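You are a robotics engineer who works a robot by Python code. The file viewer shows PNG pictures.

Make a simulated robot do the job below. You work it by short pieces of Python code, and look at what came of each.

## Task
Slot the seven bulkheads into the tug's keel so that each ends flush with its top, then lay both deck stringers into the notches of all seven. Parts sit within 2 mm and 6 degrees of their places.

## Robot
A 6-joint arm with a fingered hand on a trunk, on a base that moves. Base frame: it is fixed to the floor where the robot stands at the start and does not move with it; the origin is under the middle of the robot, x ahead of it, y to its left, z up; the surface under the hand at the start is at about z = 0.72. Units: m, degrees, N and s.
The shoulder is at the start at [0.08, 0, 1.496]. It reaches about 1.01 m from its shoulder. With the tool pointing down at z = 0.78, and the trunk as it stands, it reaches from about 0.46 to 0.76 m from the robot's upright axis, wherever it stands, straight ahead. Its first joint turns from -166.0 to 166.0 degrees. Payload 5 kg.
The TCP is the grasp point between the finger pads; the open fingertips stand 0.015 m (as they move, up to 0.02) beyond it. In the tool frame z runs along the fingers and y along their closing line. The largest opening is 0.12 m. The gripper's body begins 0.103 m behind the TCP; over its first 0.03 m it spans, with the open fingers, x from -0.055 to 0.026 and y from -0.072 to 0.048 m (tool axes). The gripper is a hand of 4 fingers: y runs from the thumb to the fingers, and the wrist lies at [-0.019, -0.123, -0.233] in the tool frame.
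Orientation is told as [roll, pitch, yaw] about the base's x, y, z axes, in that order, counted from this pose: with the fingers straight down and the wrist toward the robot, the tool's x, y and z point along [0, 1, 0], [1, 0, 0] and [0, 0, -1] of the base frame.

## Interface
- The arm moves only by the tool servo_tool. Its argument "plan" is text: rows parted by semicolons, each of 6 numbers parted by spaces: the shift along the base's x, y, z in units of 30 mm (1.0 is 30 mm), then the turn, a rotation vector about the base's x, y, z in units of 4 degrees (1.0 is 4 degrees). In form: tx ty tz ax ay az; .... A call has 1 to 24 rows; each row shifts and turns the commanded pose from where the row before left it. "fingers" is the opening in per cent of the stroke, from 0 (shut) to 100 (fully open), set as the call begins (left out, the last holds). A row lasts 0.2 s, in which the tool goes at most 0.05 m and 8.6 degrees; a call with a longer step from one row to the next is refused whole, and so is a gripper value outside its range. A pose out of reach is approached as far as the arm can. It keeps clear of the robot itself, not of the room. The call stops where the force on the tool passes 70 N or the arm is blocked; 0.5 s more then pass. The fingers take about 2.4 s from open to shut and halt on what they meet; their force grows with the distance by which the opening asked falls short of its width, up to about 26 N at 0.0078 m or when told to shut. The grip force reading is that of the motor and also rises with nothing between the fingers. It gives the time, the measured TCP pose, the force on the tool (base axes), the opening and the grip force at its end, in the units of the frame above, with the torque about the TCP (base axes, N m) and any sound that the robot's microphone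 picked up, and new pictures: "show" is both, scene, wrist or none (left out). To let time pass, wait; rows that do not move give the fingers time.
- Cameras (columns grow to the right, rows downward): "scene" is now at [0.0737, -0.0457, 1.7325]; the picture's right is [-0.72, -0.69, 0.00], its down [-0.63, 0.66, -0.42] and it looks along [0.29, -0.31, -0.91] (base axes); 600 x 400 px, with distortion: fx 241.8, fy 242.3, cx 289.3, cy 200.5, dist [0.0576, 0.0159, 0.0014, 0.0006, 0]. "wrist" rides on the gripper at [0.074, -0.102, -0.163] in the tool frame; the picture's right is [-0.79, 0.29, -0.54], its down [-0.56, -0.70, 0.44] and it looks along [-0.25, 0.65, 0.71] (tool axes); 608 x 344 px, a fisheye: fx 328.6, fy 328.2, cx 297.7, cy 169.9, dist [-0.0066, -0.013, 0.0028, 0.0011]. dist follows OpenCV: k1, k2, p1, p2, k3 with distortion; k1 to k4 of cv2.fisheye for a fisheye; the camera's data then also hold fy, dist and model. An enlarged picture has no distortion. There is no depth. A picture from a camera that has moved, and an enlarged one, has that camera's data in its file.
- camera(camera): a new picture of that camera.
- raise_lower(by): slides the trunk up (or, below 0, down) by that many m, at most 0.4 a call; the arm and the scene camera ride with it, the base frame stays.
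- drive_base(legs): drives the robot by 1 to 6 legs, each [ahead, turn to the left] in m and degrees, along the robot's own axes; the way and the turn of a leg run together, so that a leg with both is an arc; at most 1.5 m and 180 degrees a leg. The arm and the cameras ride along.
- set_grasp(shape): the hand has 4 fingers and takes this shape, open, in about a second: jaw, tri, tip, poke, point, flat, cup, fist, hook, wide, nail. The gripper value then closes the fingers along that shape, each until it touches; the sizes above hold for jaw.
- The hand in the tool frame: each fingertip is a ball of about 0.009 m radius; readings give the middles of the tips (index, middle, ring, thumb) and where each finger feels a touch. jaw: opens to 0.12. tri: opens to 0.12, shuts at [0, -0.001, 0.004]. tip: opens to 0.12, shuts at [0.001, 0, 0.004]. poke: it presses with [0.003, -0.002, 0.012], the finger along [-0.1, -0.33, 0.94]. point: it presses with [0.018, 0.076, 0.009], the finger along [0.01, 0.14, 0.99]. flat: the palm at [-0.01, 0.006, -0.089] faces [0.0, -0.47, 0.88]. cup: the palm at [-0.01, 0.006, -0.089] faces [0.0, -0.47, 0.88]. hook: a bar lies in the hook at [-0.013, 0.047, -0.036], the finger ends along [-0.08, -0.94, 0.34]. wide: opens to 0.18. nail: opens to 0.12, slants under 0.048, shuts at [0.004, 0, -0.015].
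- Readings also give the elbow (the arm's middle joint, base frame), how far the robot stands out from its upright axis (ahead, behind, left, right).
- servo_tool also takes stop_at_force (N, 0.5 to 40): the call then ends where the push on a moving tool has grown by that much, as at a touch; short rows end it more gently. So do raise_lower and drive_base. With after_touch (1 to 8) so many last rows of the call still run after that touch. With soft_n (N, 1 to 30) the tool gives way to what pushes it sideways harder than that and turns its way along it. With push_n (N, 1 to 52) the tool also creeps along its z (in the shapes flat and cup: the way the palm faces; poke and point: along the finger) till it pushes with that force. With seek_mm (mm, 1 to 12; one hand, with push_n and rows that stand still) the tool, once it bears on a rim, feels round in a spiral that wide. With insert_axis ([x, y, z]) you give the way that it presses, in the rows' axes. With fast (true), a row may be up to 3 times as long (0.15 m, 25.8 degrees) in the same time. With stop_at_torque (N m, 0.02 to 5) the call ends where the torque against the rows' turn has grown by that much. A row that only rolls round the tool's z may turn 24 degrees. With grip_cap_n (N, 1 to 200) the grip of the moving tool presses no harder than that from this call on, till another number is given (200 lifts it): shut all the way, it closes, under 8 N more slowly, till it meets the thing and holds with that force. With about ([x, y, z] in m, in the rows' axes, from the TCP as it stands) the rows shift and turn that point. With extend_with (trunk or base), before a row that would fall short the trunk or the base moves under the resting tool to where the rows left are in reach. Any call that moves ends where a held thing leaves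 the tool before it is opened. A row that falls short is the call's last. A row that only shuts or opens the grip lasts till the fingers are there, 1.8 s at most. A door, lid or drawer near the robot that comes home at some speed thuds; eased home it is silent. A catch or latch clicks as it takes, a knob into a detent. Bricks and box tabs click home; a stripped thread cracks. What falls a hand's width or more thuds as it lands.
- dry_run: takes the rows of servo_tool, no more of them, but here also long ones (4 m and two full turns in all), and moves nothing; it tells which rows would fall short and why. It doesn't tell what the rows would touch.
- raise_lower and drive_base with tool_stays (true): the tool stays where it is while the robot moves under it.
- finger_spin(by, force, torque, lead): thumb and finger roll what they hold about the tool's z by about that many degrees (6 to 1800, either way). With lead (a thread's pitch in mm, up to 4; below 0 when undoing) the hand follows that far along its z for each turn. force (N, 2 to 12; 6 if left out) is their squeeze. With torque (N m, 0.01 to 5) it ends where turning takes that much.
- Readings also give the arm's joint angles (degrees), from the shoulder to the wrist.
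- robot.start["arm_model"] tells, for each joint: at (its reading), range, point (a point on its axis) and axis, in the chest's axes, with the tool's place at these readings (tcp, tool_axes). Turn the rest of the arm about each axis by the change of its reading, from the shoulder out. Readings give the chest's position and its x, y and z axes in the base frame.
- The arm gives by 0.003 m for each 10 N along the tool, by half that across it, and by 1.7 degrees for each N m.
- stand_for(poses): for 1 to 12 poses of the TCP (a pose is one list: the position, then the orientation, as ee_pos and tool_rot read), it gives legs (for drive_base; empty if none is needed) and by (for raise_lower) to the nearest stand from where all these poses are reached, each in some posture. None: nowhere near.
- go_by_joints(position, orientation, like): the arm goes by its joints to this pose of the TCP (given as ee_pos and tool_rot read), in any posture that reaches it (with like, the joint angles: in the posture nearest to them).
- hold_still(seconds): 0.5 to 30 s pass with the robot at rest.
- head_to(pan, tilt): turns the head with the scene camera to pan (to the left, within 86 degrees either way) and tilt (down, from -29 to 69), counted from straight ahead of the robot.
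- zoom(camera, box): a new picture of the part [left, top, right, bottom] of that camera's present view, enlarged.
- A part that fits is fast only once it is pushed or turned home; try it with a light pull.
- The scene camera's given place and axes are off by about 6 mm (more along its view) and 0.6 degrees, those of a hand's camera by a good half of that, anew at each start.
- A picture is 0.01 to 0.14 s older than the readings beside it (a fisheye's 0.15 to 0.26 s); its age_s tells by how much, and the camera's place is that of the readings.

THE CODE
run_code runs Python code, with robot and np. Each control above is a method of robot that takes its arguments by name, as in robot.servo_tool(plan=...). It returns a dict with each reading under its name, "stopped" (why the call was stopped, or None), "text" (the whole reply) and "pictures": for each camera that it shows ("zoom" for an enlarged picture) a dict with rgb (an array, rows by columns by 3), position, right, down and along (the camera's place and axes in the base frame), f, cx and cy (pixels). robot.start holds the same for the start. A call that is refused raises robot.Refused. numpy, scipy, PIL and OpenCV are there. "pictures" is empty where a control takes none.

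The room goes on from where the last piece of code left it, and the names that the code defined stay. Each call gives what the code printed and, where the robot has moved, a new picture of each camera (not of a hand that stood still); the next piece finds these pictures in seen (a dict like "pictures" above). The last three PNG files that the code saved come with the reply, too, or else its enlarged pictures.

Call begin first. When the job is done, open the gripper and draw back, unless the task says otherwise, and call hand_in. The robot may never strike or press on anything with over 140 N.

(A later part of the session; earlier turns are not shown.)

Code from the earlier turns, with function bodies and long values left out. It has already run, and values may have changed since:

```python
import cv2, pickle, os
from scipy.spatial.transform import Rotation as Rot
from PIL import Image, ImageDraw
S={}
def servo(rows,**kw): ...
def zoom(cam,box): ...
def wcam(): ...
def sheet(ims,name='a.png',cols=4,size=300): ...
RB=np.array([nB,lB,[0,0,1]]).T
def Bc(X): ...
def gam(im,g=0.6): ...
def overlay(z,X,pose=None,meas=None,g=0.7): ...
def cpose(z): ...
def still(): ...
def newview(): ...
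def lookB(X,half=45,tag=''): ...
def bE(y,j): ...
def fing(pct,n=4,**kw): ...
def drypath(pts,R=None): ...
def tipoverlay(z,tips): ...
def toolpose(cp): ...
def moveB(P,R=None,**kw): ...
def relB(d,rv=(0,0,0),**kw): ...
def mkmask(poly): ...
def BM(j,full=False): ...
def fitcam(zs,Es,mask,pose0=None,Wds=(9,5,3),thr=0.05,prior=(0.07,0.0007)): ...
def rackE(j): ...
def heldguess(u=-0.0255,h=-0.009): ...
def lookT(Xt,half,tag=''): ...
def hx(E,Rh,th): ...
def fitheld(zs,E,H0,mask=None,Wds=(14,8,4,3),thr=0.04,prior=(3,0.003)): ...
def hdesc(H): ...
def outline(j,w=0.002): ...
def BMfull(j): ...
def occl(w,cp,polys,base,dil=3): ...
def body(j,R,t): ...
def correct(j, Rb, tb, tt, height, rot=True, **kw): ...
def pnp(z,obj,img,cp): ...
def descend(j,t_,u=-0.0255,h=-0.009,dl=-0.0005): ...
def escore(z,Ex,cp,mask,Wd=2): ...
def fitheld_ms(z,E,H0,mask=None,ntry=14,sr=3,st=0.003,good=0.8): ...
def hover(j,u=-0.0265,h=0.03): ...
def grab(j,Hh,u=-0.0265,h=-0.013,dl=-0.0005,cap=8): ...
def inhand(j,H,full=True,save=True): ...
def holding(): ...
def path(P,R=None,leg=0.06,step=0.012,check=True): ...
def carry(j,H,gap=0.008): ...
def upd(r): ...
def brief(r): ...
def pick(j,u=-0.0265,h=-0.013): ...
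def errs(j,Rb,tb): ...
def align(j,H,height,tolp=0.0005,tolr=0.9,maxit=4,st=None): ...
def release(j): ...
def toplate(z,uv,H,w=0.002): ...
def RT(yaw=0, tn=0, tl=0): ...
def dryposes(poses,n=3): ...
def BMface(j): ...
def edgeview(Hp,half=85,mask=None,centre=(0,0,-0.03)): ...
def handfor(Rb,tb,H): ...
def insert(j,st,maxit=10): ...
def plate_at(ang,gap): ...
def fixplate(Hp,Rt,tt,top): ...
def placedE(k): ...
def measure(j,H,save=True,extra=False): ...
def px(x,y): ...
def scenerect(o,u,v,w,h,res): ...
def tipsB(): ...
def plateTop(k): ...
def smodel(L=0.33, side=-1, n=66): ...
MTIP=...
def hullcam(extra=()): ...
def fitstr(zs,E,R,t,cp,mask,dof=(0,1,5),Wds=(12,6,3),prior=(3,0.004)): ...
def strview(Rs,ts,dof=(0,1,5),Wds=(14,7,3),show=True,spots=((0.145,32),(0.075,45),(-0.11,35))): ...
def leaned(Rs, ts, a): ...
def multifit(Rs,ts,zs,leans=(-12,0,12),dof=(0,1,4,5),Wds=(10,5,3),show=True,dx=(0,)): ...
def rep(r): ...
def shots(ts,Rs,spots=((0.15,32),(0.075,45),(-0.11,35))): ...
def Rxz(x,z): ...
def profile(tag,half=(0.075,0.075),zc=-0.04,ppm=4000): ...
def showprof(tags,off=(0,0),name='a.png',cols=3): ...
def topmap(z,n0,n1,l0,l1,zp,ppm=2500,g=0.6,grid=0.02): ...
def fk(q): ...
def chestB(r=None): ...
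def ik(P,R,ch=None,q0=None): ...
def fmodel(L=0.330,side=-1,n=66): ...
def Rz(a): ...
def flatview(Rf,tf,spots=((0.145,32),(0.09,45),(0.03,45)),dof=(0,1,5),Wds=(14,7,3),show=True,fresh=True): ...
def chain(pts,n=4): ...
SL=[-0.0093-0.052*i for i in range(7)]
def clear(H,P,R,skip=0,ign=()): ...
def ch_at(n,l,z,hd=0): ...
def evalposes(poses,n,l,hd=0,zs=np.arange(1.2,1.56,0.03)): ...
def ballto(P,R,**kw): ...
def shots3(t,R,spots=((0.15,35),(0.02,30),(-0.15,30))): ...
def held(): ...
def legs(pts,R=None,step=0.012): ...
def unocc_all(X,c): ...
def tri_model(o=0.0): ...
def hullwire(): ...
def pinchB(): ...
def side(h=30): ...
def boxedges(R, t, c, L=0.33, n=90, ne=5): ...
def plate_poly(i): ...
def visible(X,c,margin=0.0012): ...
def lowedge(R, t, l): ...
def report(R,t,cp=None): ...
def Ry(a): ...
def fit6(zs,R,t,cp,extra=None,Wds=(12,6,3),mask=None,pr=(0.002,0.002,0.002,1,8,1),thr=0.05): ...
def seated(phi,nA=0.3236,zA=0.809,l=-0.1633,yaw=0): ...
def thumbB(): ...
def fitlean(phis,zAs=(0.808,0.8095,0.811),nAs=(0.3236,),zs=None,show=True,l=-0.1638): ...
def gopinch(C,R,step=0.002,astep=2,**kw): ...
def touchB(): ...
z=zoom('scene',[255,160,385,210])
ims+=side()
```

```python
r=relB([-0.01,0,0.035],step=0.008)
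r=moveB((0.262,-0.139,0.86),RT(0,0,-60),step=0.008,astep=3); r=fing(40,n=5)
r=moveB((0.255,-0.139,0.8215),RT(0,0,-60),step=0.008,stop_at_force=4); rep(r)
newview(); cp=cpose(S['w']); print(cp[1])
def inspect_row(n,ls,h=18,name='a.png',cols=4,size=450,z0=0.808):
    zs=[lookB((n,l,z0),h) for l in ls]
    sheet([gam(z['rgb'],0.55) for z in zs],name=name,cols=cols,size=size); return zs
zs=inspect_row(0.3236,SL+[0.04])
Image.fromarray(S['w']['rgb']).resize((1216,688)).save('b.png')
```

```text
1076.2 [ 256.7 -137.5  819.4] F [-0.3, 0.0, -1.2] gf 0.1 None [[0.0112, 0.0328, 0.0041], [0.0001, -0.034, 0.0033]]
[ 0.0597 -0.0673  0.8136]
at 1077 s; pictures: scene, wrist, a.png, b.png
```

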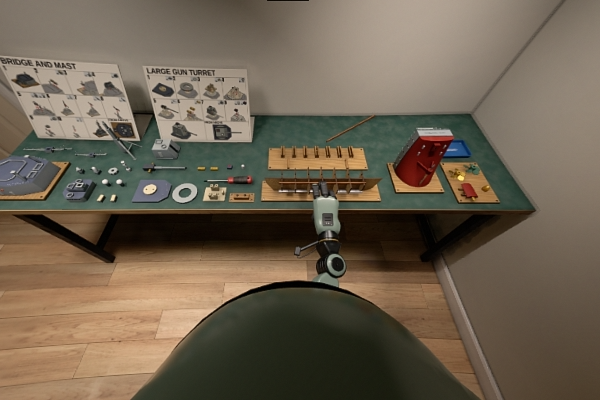

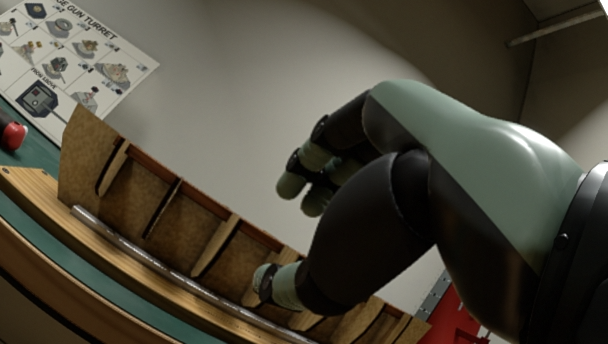

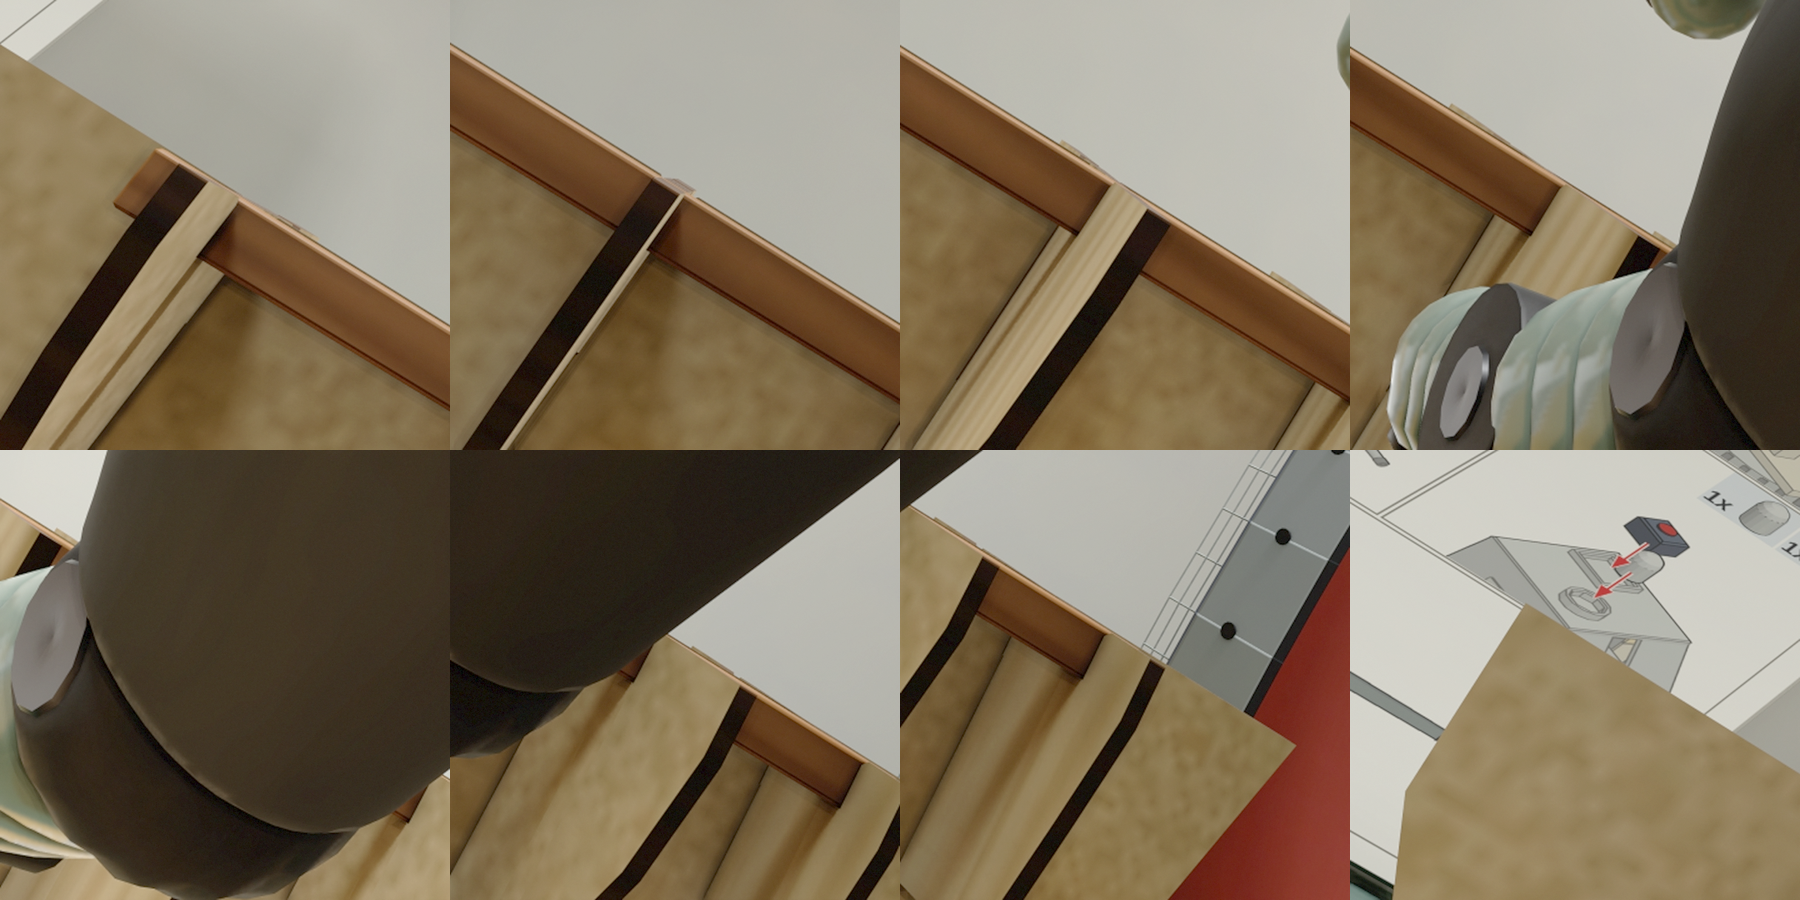

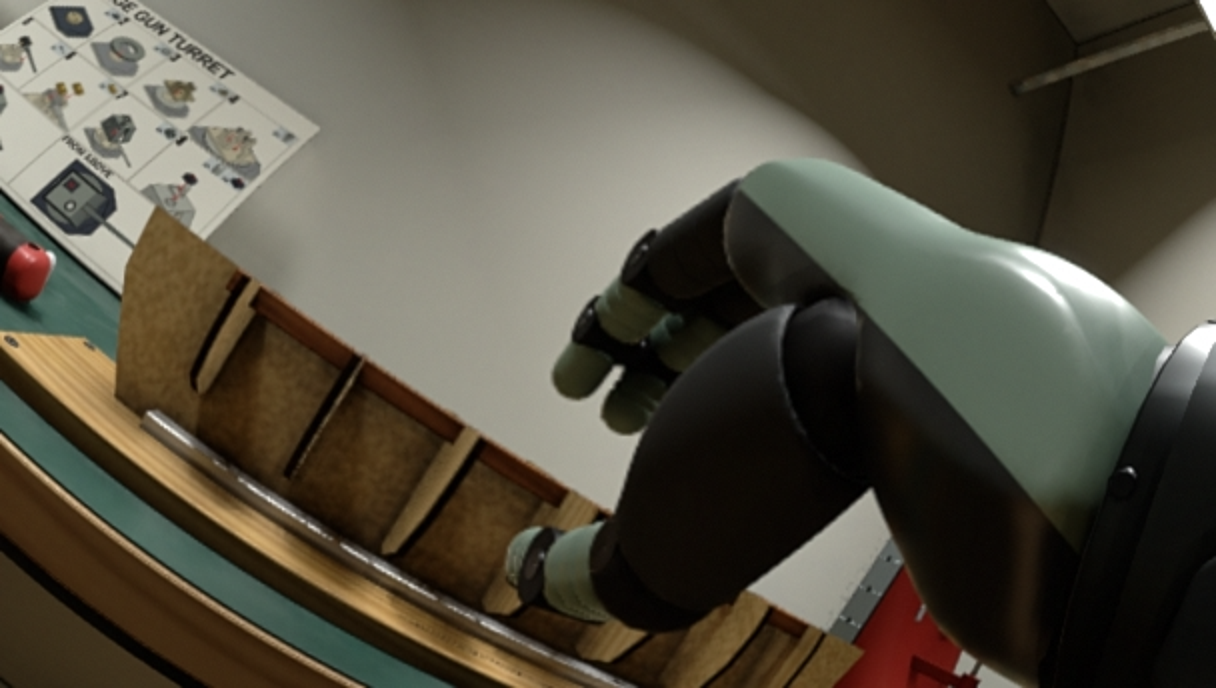

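```python
r=moveB((0.255,-0.139,0.90),RT(0,0,-50),step=0.015,astep=3)
r=upd(robot.raise_lower(by=0.15)); 
r=moveB((0.17,-0.09,1.06),RT(0,0,-30),step=0.02,astep=4); print(brief(r),r['joint angles'],r['stands out'])
still(); sc=robot.camera(camera='scene')['pictures']['scene']
def scray(sc,uv,zp):
    K=np.array([[sc['f'],0,sc['cx']],[0,sc.get('fy',sc['f']),sc['cy']],[0,0,1]])
    xy=cv2.undistortPoints(np.array(uv,float).reshape(-1,1,2),K,np.array(sc.get('dist',[0,0,0,0,0]),float)).reshape(-1,2)
    d=xy[:,:1]*sc['right']+xy[:,1:]*sc['down']+sc['along']; X=sc['position']+d*((zp-sc['position'][2])/d[:,2])[:,None]
    return X@RB
z=zoom('scene',[360,180,540,300]); Image.fromarray(gam(z['rgb'],0.6)).save('c.png'); print(z['rgb'].shape)
gx=[(100,300),(200,300),(200,250),(250,200),(300,390)]
print(scray(z,gx,0).round(2))
```

```text
t=1082.2 B=[ 168.1  -89.8 1059.6] rot=[-0.3, -29.9, -9.8] F=[0.2, 0.7, -0.6] M=[-0.04, -0.01, -0.03] w=0.0479 gf=0.1 [18.0, -15.3, 0.0, 138.9, 19.5, -59.3, -17.8] [0.577, 0.296, 0.338, 0.338]
(396, 600, 3)
[[ 0.33 -0.7   0.  ]
 [ 0.32 -0.91  0.  ]
 [ 0.44 -0.94  0.  ]
 [ 0.55 -1.09  0.  ]
 [ 0.14 -1.06  0.  ]]
at 1083 s; pictures: scene, wrist, c.png
```

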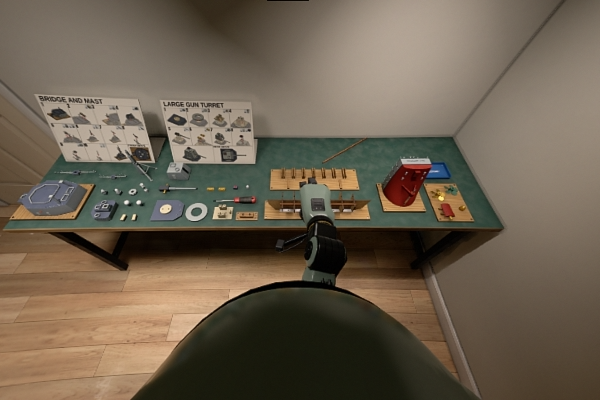

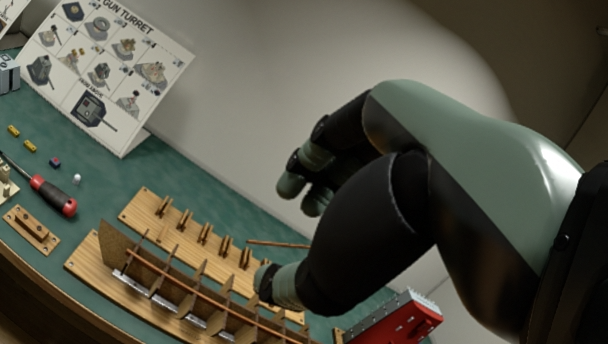

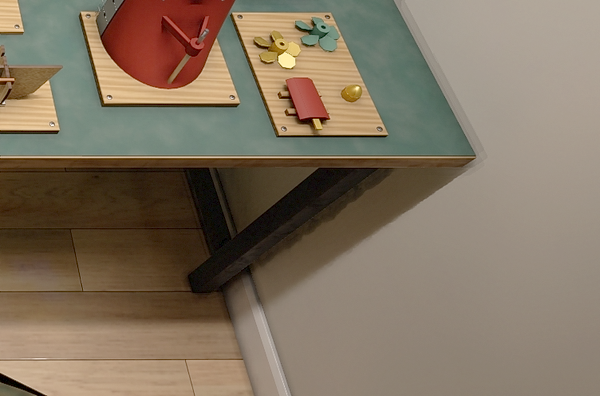

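```python
r=upd(robot.drive_base(legs=[[0,-26],[0.42,0],[0,17]])); print(brief(r),r['robot x, y, heading'],chestB()[0])
newview(); Image.fromarray(S['w']['rgb']).resize((1216,688)).save('b.png')
```

```text
t=1088.3 B=[ 526.1 -359.8 1061.2] rot=[-0.3, -29.9, -19.0] F=[-0.5, -0.8, -0.3] M=[-0.01, -0.01, 0.02] w=0.0479 gf=0.0 [-0.019, -0.2164, -19.5] [ 0.0164 -0.2208  1.4494]
at 1089 s; pictures: scene, wrist, b.png
```

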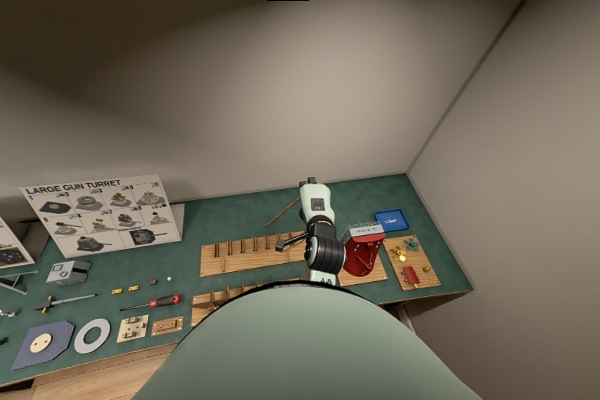

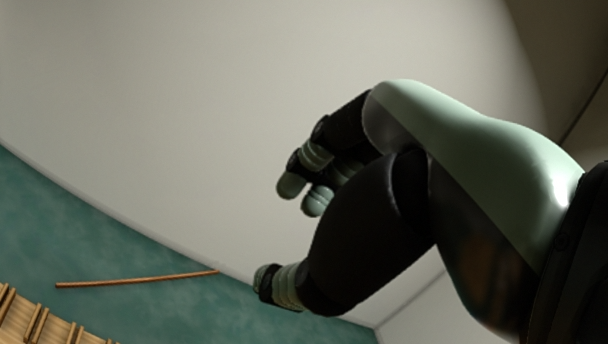

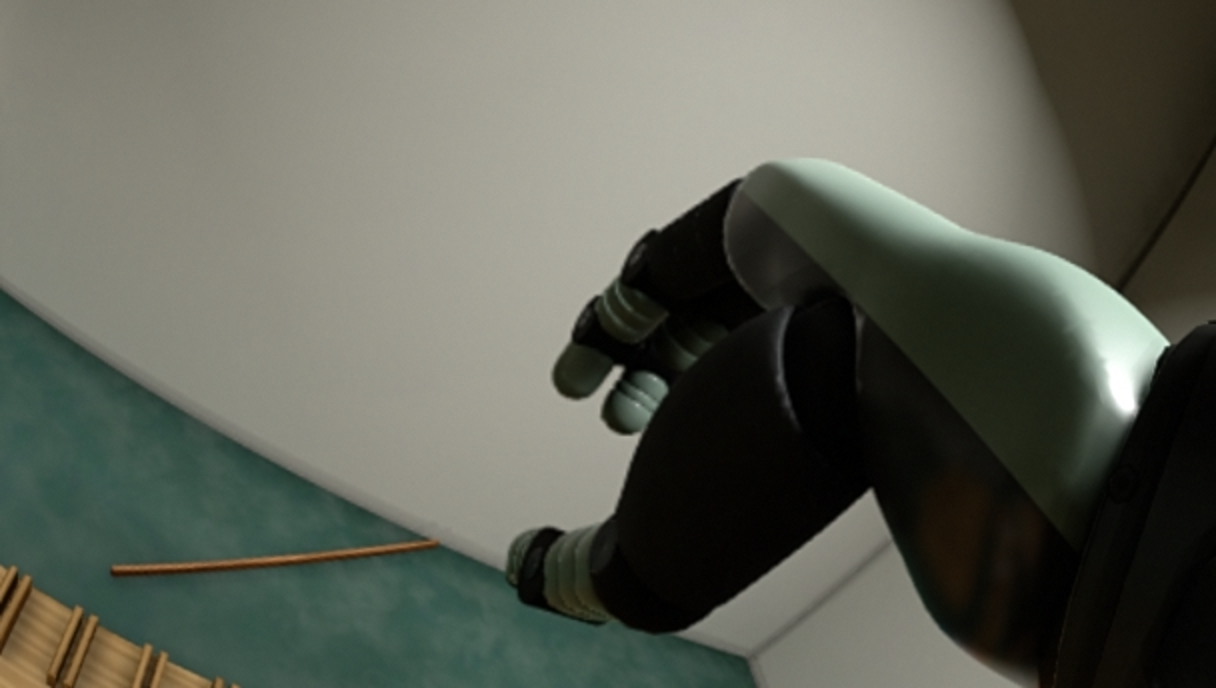

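```python
for P,R in (((0.735,-0.355,0.714),RT(29)),((0.735,-0.355,0.79),RT(29)),((0.66,-0.29,0.87),RT(15)),((0.57,-0.168,0.75),RT(-4))):
    for z in (1.33,1.37):
        q,e,m,pts=ik(P,R,(np.array([0.0164,-0.2208,z]),chestB()[1]),q0=[10,15,0,70,20,-70,-40]); print(P,z,q,e,m,'elbow',pts[3].round(2))
r=moveB((0.62,-0.29,0.93),RT(10,0,-8),step=0.02,astep=4); print(brief(r),r['joint angles'])
r=upd(robot.raise_lower(by=-0.10)); print(brief(r),r['chest position'])
r=upd(robot.set_grasp(shape='nail')); r=fing(10,n=12,grip_cap_n=5); rep(r)
r=moveB((0.715,-0.35,0.80),RT(29),step=0.015,astep=4); print(brief(r),r['joint angles'])
newview(); Image.fromarray(S['w']['rgb']).resize((1216,688)).save('b.png')
R2=Rz(35.4); t2=np.array([0.7355,-0.3555,0.7294])
zs=[lookB(t2+R2[:,1]*a,h) for a,h in ((0.15,40),(0.05,45),(-0.14,40))]
sheet([overlay(z,hx(smodel(),R2,t2)[:,:3],cpose(S['w']),g=0.6) for z in zs],cols=3,size=550)
```

```text
(0.735, -0.355, 0.714) 1.33 [ 10.  30.   0.  58.  30. -65. -56.] 0.0 50 elbow [ 0.32 -0.32  1.  ]
(0.735, -0.355, 0.714) 1.37 [ 10.  32.   0.  48.  32. -58. -61.] 0.0 46 elbow [ 0.33 -0.32  1.05]
(0.735, -0.355, 0.79) 1.33 [ 10.  30.   0.  71.  28. -76. -50.] 0.0 39 elbow [ 0.32 -0.31  1.  ]
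(0.735, -0.355, 0.79) 1.37 [ 10.  30.   0.  65.  29. -71. -53.] 0.0 44 elbow [ 0.32 -0.31  1.04]
(0.66, -0.29, 0.87) 1.33 [  4.  17.   0. 106.  17. -89. -24.] 0.0 26 elbow [ 0.25 -0.27  0.95]
(0.66, -0.29, 0.87) 1.37 [  4.  15.   0. 102.  17. -83. -25.] 0.0 32 elbow [ 0.23 -0.27  0.99]
(0.57, -0.168, 0.75) 1.33 [-19.  -3.   0. 110.  -8. -71.  13.] 0.0 37 elbow [ 0.11 -0.23  0.92]
(0.57, -0.168, 0.75) 1.37 [-19.  -4.   0. 104.  -9. -64.  14.] 0.0 43 elbow [ 0.11 -0.23  0.96]
t=1091.0 B=[ 620.9 -288.7  929.2] rot=[-1.5, -7.6, 0.1] F=[-0.6, -0.3, 0.5] M=[-0.02, 0.04, 0.01] w=0.0479 gf=0.0 [4.5, 3.3, 0.0, 110.3, 16.4, -71.9, -23.8]
t=1092.7 B=[ 619.9 -290.4  830.1] rot=[-1.5, -7.9, 0.2] F=[0.2, -0.1, 0.8] M=[0.01, -0.03, 0.01] w=0.0479 gf=0.1 [-0.0222, -0.2194, 1.3483]
1098.7 [ 619.6 -289.5  828.6] F [-0.01, -0.02, 0.08] gf 0.1 None [[0.0049, 0.0156, -0.0149], [0.0032, -0.0155, -0.0161]]
t=1100.8 B=[ 715.2 -348.6  801.3] rot=[0.3, -0.2, 19.2] F=[1.0, 0.0, -1.0] M=[0.02, 0.0, 0.01] w=0.0123 gf=0.0 [10.6, 26.6, 0.0, 75.1, 28.2, -77.2, -49.5]
at 1101 s; pictures: scene, wrist, b.png, a.png
```

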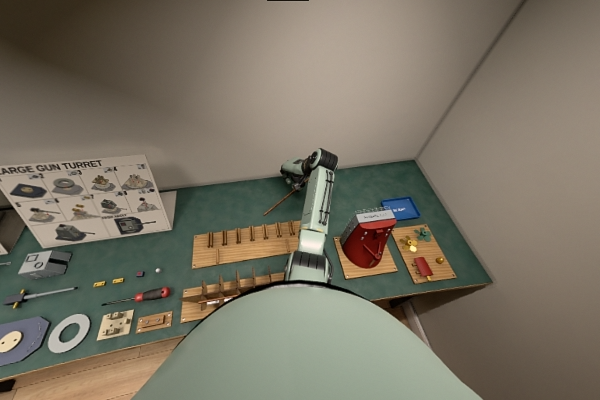

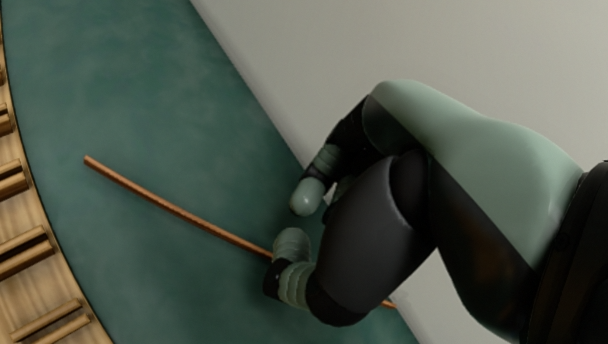

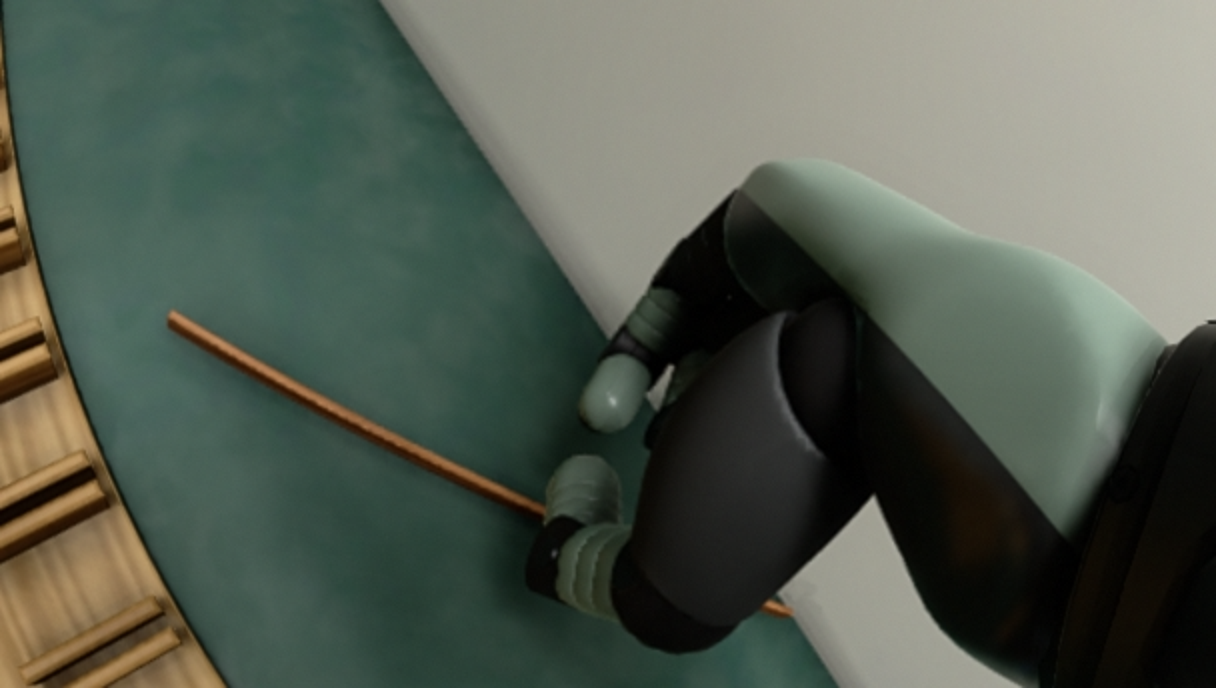

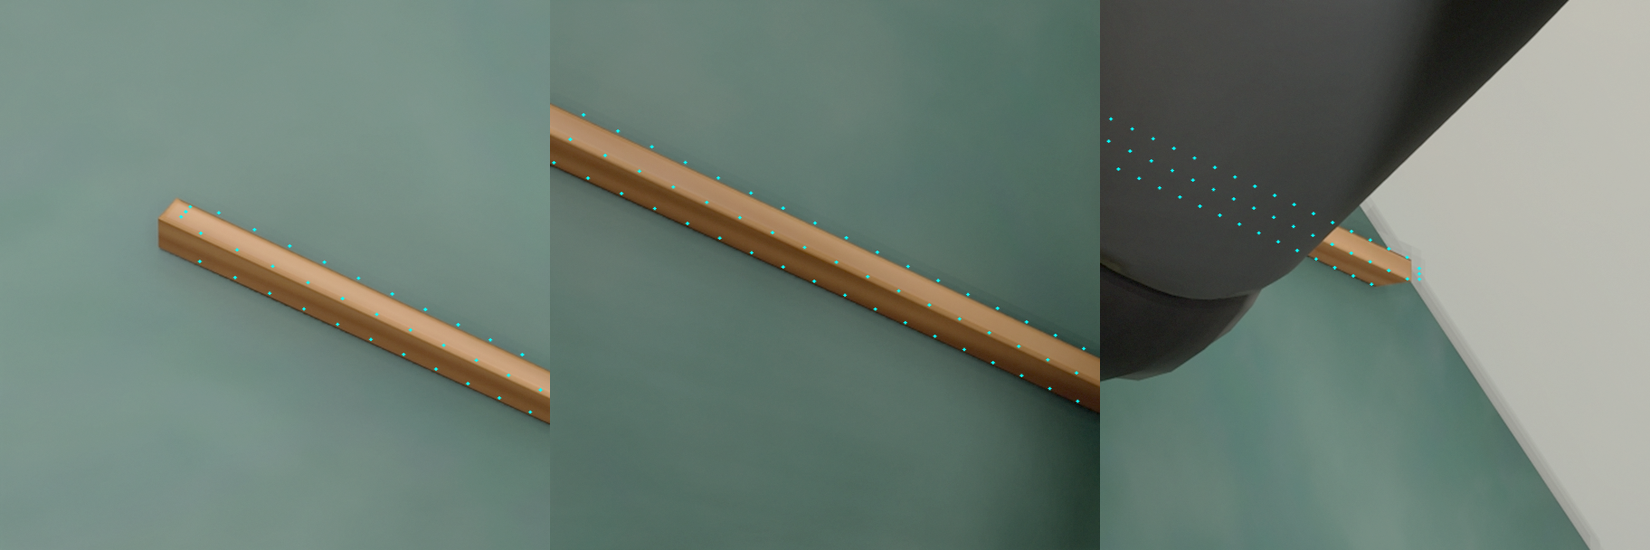

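```python
def upview(R,t,spots=((0.15,35),(0.04,40),(-0.14,35)),dof=(0,1,5),Wds=(14,7,3),show=True):
    newview(); zs=[lookB(t+R[:,1]*a,h) for a,h in spots]; cp=cpose(S['w'])
    E=smodel(side=-1 if (cp[1]-t)@R[:,0]<0 else 1)
    (R,t),q=fitstr(zs,E,R,t,cp,MTIP,dof=dof,Wds=Wds,prior=(5,0.004))
    tp=(tipsB()[[0,3]]-t)@R
    print(S['r']['clock'],q,'t',(t*1000).round(1),'roll,pitch,yaw',Rot.from_matrix(R).as_euler('yxz',degrees=True).round(1),'tips',(tp*1000).round(1).tolist(),'F',S['r']['mean force'],'touch',S['r'].get('touch'))
    if show: sheet([overlay(z,hx(E,R,t)[:,:3],cp,g=0.6) for z in zs],cols=3,size=550)
    return R,t,tp
R2,t2,tp=upview(R2,t2+R2[:,1]*0.002,Wds=(16,8,4,3))
Rn=RT(30)
m=tp.mean(0); r=moveB(Bc(S['p'])+R2@np.array([-m[0],0.003-m[1],0.028-m[2]]),Rn,step=0.01,stop_at_force=4)
R2,t2,tp=upview(R2,t2)
m=tp.mean(0); r=relB(R2@np.array([-m[0],0.003-m[1],0.007-m[2]]),step=0.004,stop_at_force=3)
R2,t2,tp=upview(R2,t2,spots=((0.15,35),(0.015,30),(-0.14,35)))
```

```text
1101.8 (67, 0.31) t [ 734.1 -354.2  729.4] roll,pitch,yaw [ 0.   0.  35.5] tips [[3.7, 18.6, 86.1], [-27.4, 20.5, 87.1]] F [0.43, 0.08, -0.13] touch None
1105.3 (62, 0.47) t [ 733.9 -354.7  729.4] roll,pitch,yaw [ 0.   0.  35.4] tips [[14.3, 3.3, 26.3], [-16.8, 4.6, 27.6]] F [-0.12, 0.15, -0.06] touch None
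1107.4 (38, 0.27) t [ 734.7 -354.3  729.4] roll,pitch,yaw [ 0.   0.  35.5] tips [[16.0, 1.9, 8.2], [-15.1, 3.3, 9.5]] F [0.2, 0.01, 0.09] touch None
at 1107 s; pictures: scene, wrist, a.png
```

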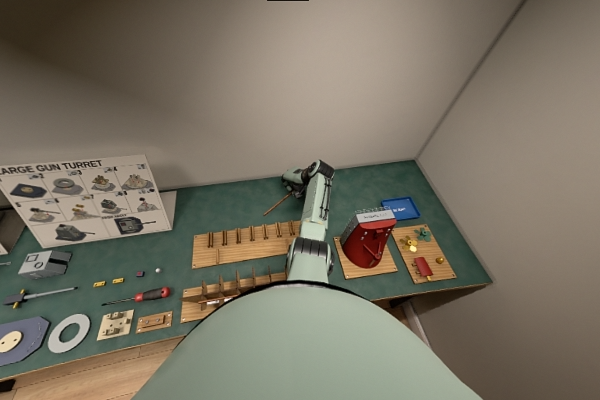

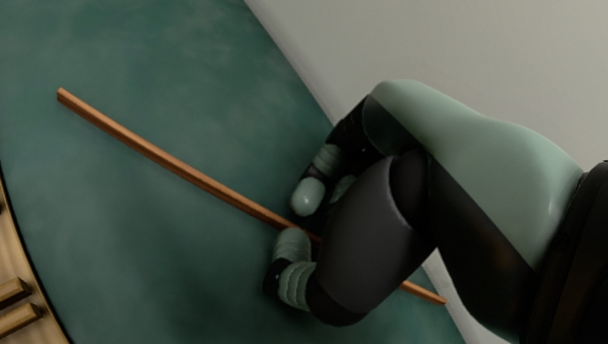

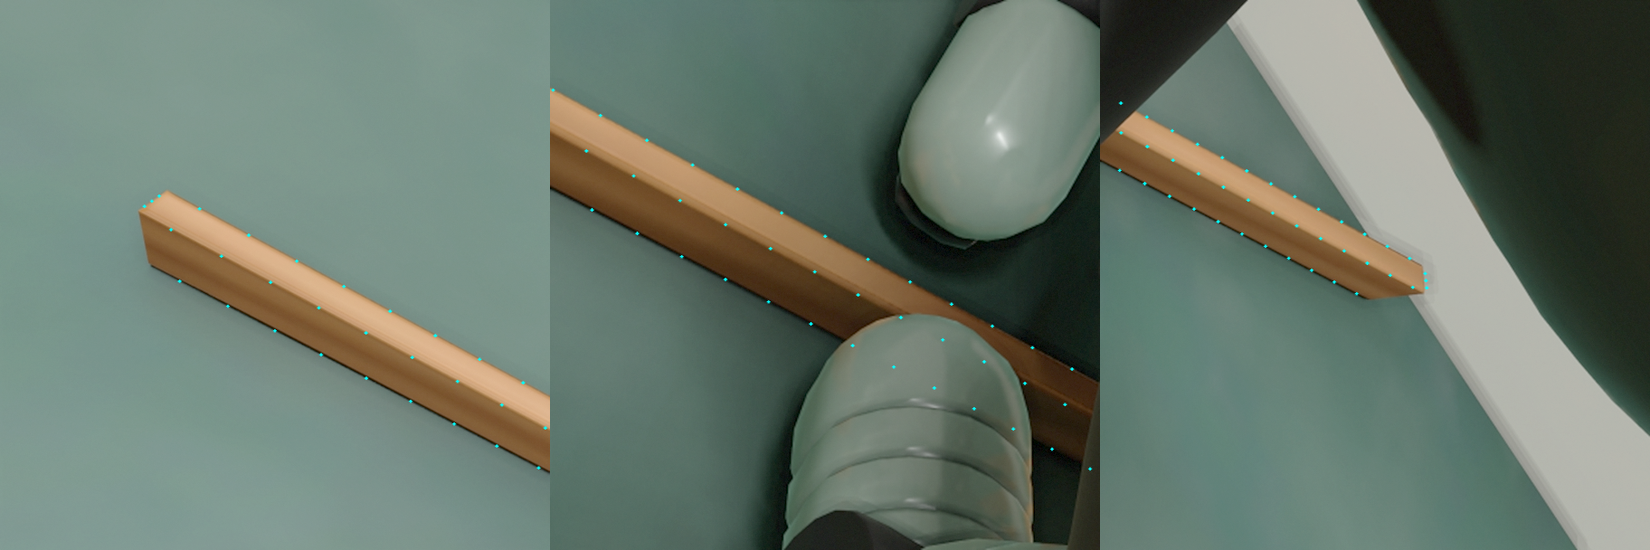

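```python
Rn=Rz(30)@RT(0,0,-2)
r=moveB(Bc(S['p'])+np.array([0,0,-0.003]),Rn,step=0.002,astep=1,stop_at_force=3)
r=relB([0,0,-0.008],step=0.001,stop_at_force=2.5); rep(r)
r=servo([np.zeros(6)]*4,push_n=3); rep(r)
R2,t2,tp=upview(R2,t2,spots=((0.15,35),(0.015,30),(-0.14,35)))
```

```text
!! 1110.5 stopped in row 8: the force on the tool changed by as much as was asked; the commanded pos {}
1110.5 [ 736.7 -356.8  713.4] F [0.9, 0.5, 0.1] gf 0.1 [None, None, None, [0.0028, -0.0157, -0.0066]] [[0.0049, 0.0156, -0.0149], [0.0032, -0.0155, -0.0161]]
1111.6 [ 737.  -356.8  713.2] F [-0.42, 0.45, 2.04] gf 0.0 [[0.0098, 0.0098, -0.0056], None, None, [0.0033, -0.0166, -0.0074]] [[0.0049, 0.0156, -0.0149], [0.0033, -0.0159, -0.0172]]
1112.1 (29, 0.23) t [ 734.  -354.9  729.4] roll,pitch,yaw [ 0.   0.  35.5] tips [[16.0, 1.5, -0.3], [-15.7, 2.3, 1.0]] F [-0.59, 0.18, 2.74] touch [[0.0087, 0.0098, -0.0066], None, None, [0.0027, -0.0161, -0.0073]]
at 1112 s; pictures: scene, wrist, a.png
```

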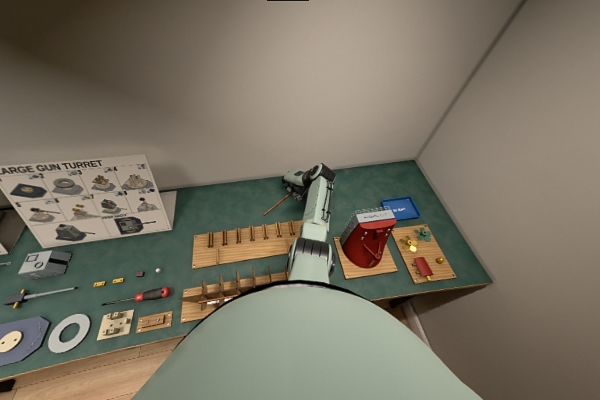

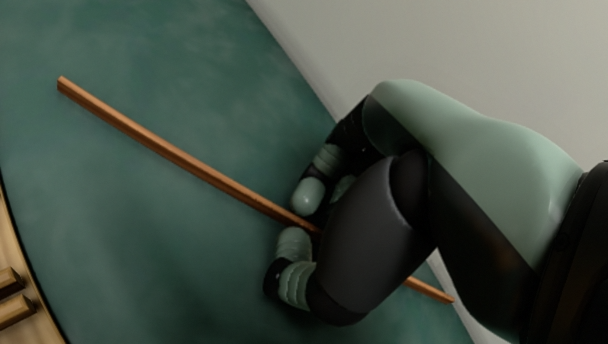

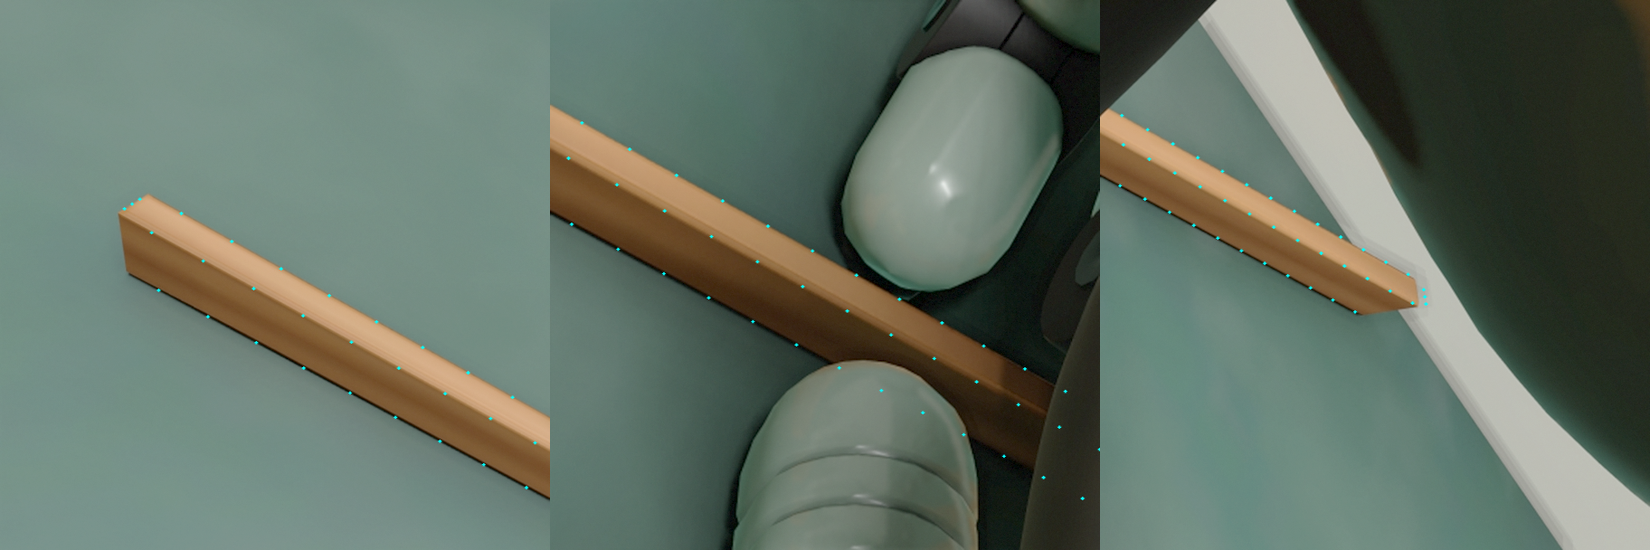

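```python
r=servo([np.zeros(6)]*8,fingers=0,grip_cap_n=5,push_n=3); rep(r); print(r['grip_width'])
zs=shots3(t2,R2,spots=((0.145,45),(0.015,30),(-0.14,35))); rep(S['r'])
sheet([gam(z['rgb'],0.6) for z in zs],cols=3,size=550)
```

```text
1114.1 [ 736.6 -356.1  713.8] F [0.04, 0.41, 2.81] gf 5.1 [[0.0073, 0.0035, -0.0121], None, None, [0.0039, -0.0047, -0.0142]] [[0.0055, 0.0082, -0.0161], [0.0029, -0.0109, -0.0163]]
0.0022
1114.7 [ 736.6 -356.1  713.8] F [-0.5, 1.34, 3.61] gf 5.0 [[0.0065, 0.0043, -0.0112], None, None, [0.0043, -0.0046, -0.0143]] [[0.0055, 0.0082, -0.0161], [0.0029, -0.0109, -0.0163]]
at 1115 s; pictures: scene, wrist, a.png
```

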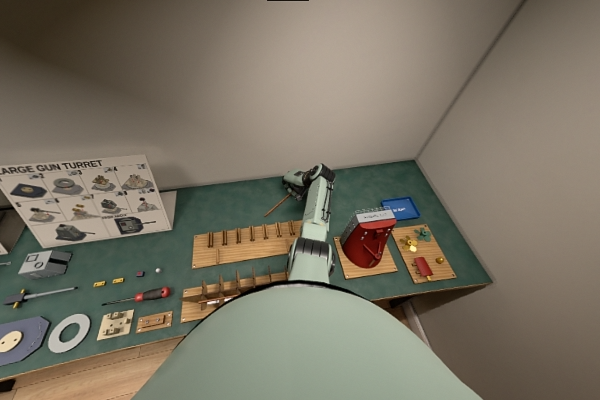

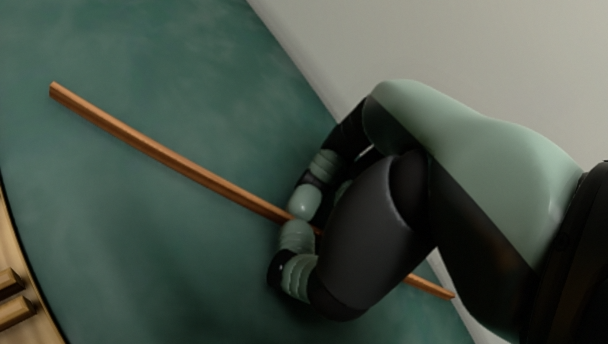

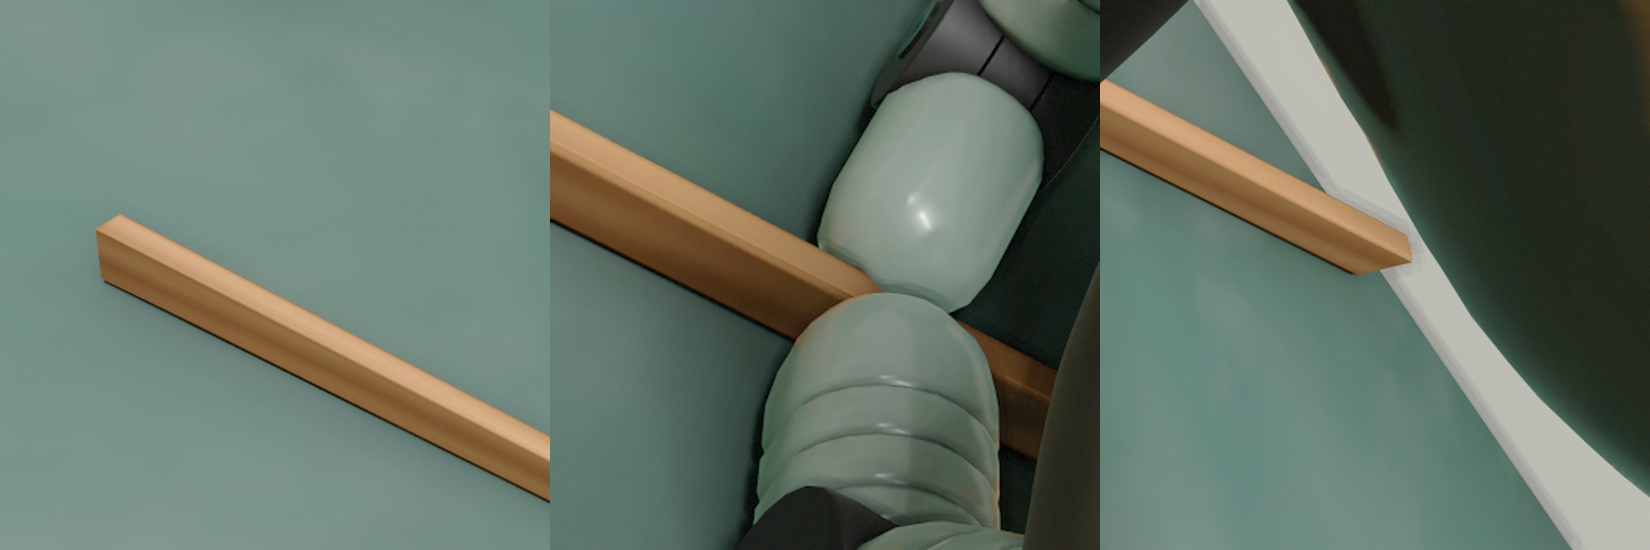

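```python
r=relB([0,0,0.003],step=0.0015); rep(r)
r=relB([-0.004,0,0.0005],(0,0,-1.5),step=0.002,astep=1); rep(r)
zs1=shots3(t2+[-0.004,0,0.002],R2,spots=((0.145,45),(0.015,30),(-0.14,35))); rep(S['r'])
r=upd(robot.hold_still(seconds=3)); rep(r)
zs2=shots3(t2+[-0.004,0,0.002],R2,spots=((0.145,45),(0.015,30),(-0.14,35))); rep(S['r'])
sheet([gam(z['rgb'],0.6) for z in zs1+zs2],cols=3,size=500)
```

```text
1115.4 [ 736.6 -356.4  713.2] F [-0.7, 0.4, 0.1] gf 5.3 [[0.0046, 0.0017, -0.0162], None, None, [0.0039, -0.0024, -0.0161]] [[0.0058, 0.0088, -0.0143], [0.0029, -0.0109, -0.0163]]
1116.3 [ 733.1 -355.4  716.6] F [0.0, -0.8, 0.2] gf 5.1 [[0.0035, 0.0023, -0.0148], None, None, [0.0035, -0.0021, -0.0162]] [[0.0048, 0.009, -0.0148], [0.0029, -0.0109, -0.0163]]
1116.8 [ 733.4 -355.4  716.7] F [0.2, 0.19, -0.37] gf 5.0 [[0.0043, 0.0018, -0.0157], None, None, [0.0044, -0.0021, -0.0172]] [[0.0048, 0.009, -0.0148], [0.0029, -0.0109, -0.0163]]
1119.8 [ 733.4 -355.4  716.7] F [0.0, 0.19, -0.04] gf 4.6 [[0.0045, 0.0014, -0.0155], None, None, [0.0038, -0.0016, -0.0154]] [[0.0048, 0.009, -0.0148], [0.0029, -0.0109, -0.0163]]
1120.3 [ 733.4 -355.4  716.7] F [0.3, 0.18, -0.19] gf 4.3 [[0.0033, 0.001, -0.0149], None, None, [0.0037, -0.0039, -0.0157]] [[0.0056, 0.0083, -0.0154], [0.0029, -0.0109, -0.0163]]
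at 1120 s; pictures: scene, wrist, a.png
```

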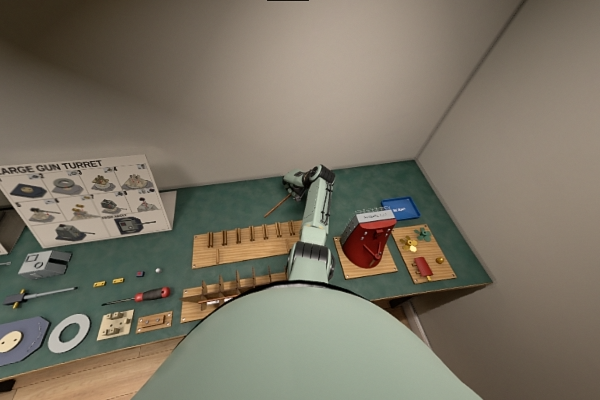

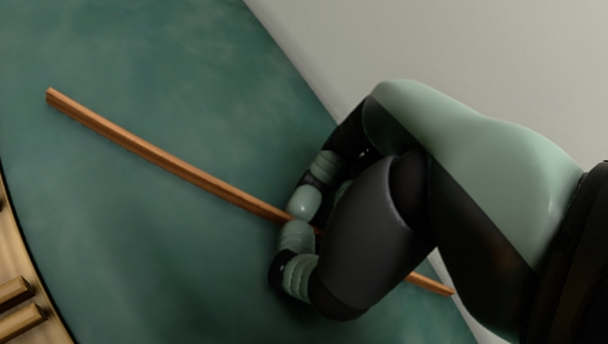

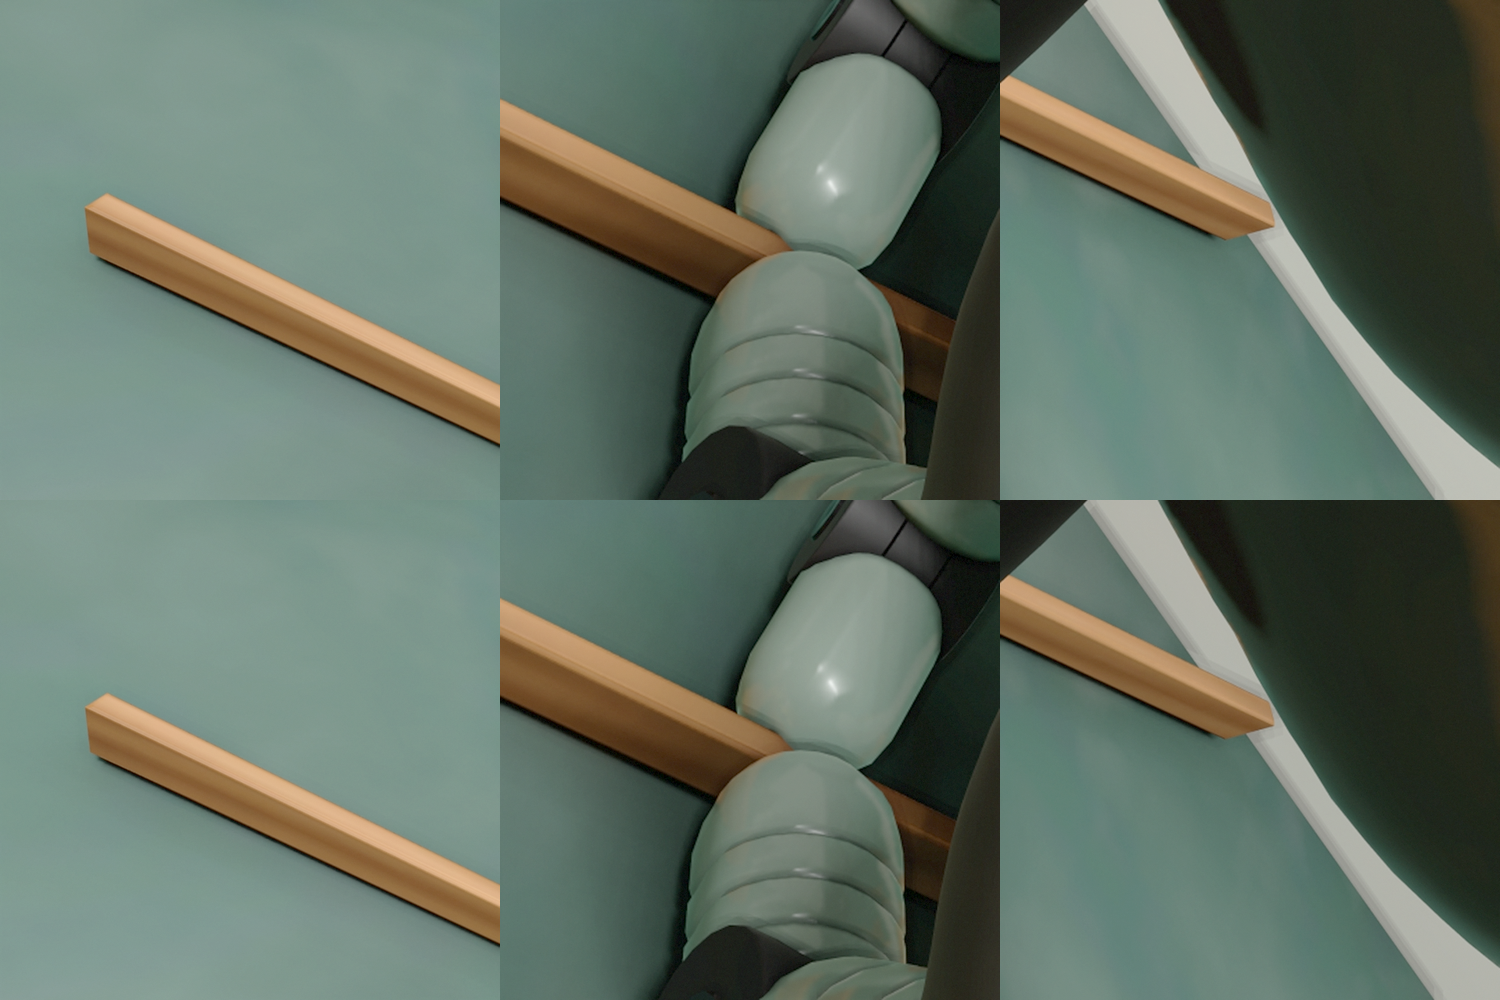

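```python
ok=legs([(0.728,-0.353,0.726)],None,step=0.004)
if ok: ok=legs([(0.70,-0.26,0.727)],Rz(10)@RT(0,0,-2),step=0.009)
if ok: ok=legs([(0.668,-0.169,0.728)],Rz(-9)@RT(0,0,-2),step=0.009)
zs=shots3(np.array([0.667,-0.165,0.744]),Rz(0),spots=((0.145,55),(0.015,30),(-0.14,45))); rep(S['r'])
sheet([gam(z['rgb'],0.6) for z in zs],cols=3,size=550)
z=zoom('scene',[170,170,350,280]); Image.fromarray(z['rgb']).resize((1200,int(1200*z['rgb'].shape[0]/z['rgb'].shape[1]))).save('c.png')
```

```text
1121.3 [ 726.9 -352.5  723.1] F [0.2, -0.1, 0.1] gf 5.3 [[0.0042, 0.0009, -0.015], None, None, [0.0045, -0.0027, -0.0164]] [[0.0063, 0.0079, -0.0155], [0.0029, -0.0109, -0.0163]]
1123.9 [ 700.  -260.6  728.5] F [0.5, 1.1, -0.1] gf 5.1 [[0.0045, 0.0018, -0.0147], None, None, [0.0033, -0.0032, -0.0157]] [[0.0063, 0.0079, -0.0155], [0.0029, -0.0109, -0.0163]]
1126.4 [ 668.7 -170.8  728.7] F [-0.4, 0.0, 0.9] gf 5.1 [[0.0054, 0.0015, -0.0157], None, None, [0.0047, -0.0035, -0.0157]] [[0.0063, 0.0079, -0.0155], [0.0029, -0.0109, -0.0163]]
1126.9 [ 668.8 -171.   728.6] F [-0.45, 0.03, -0.41] gf 4.9 [[0.0057, 0.0016, -0.0152], None, None, [0.0036, -0.0032, -0.0165]] [[0.0063, 0.0079, -0.0155], [0.0029, -0.0109, -0.0163]]
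at 1127 s; pictures: scene, wrist, a.png, c.png
```

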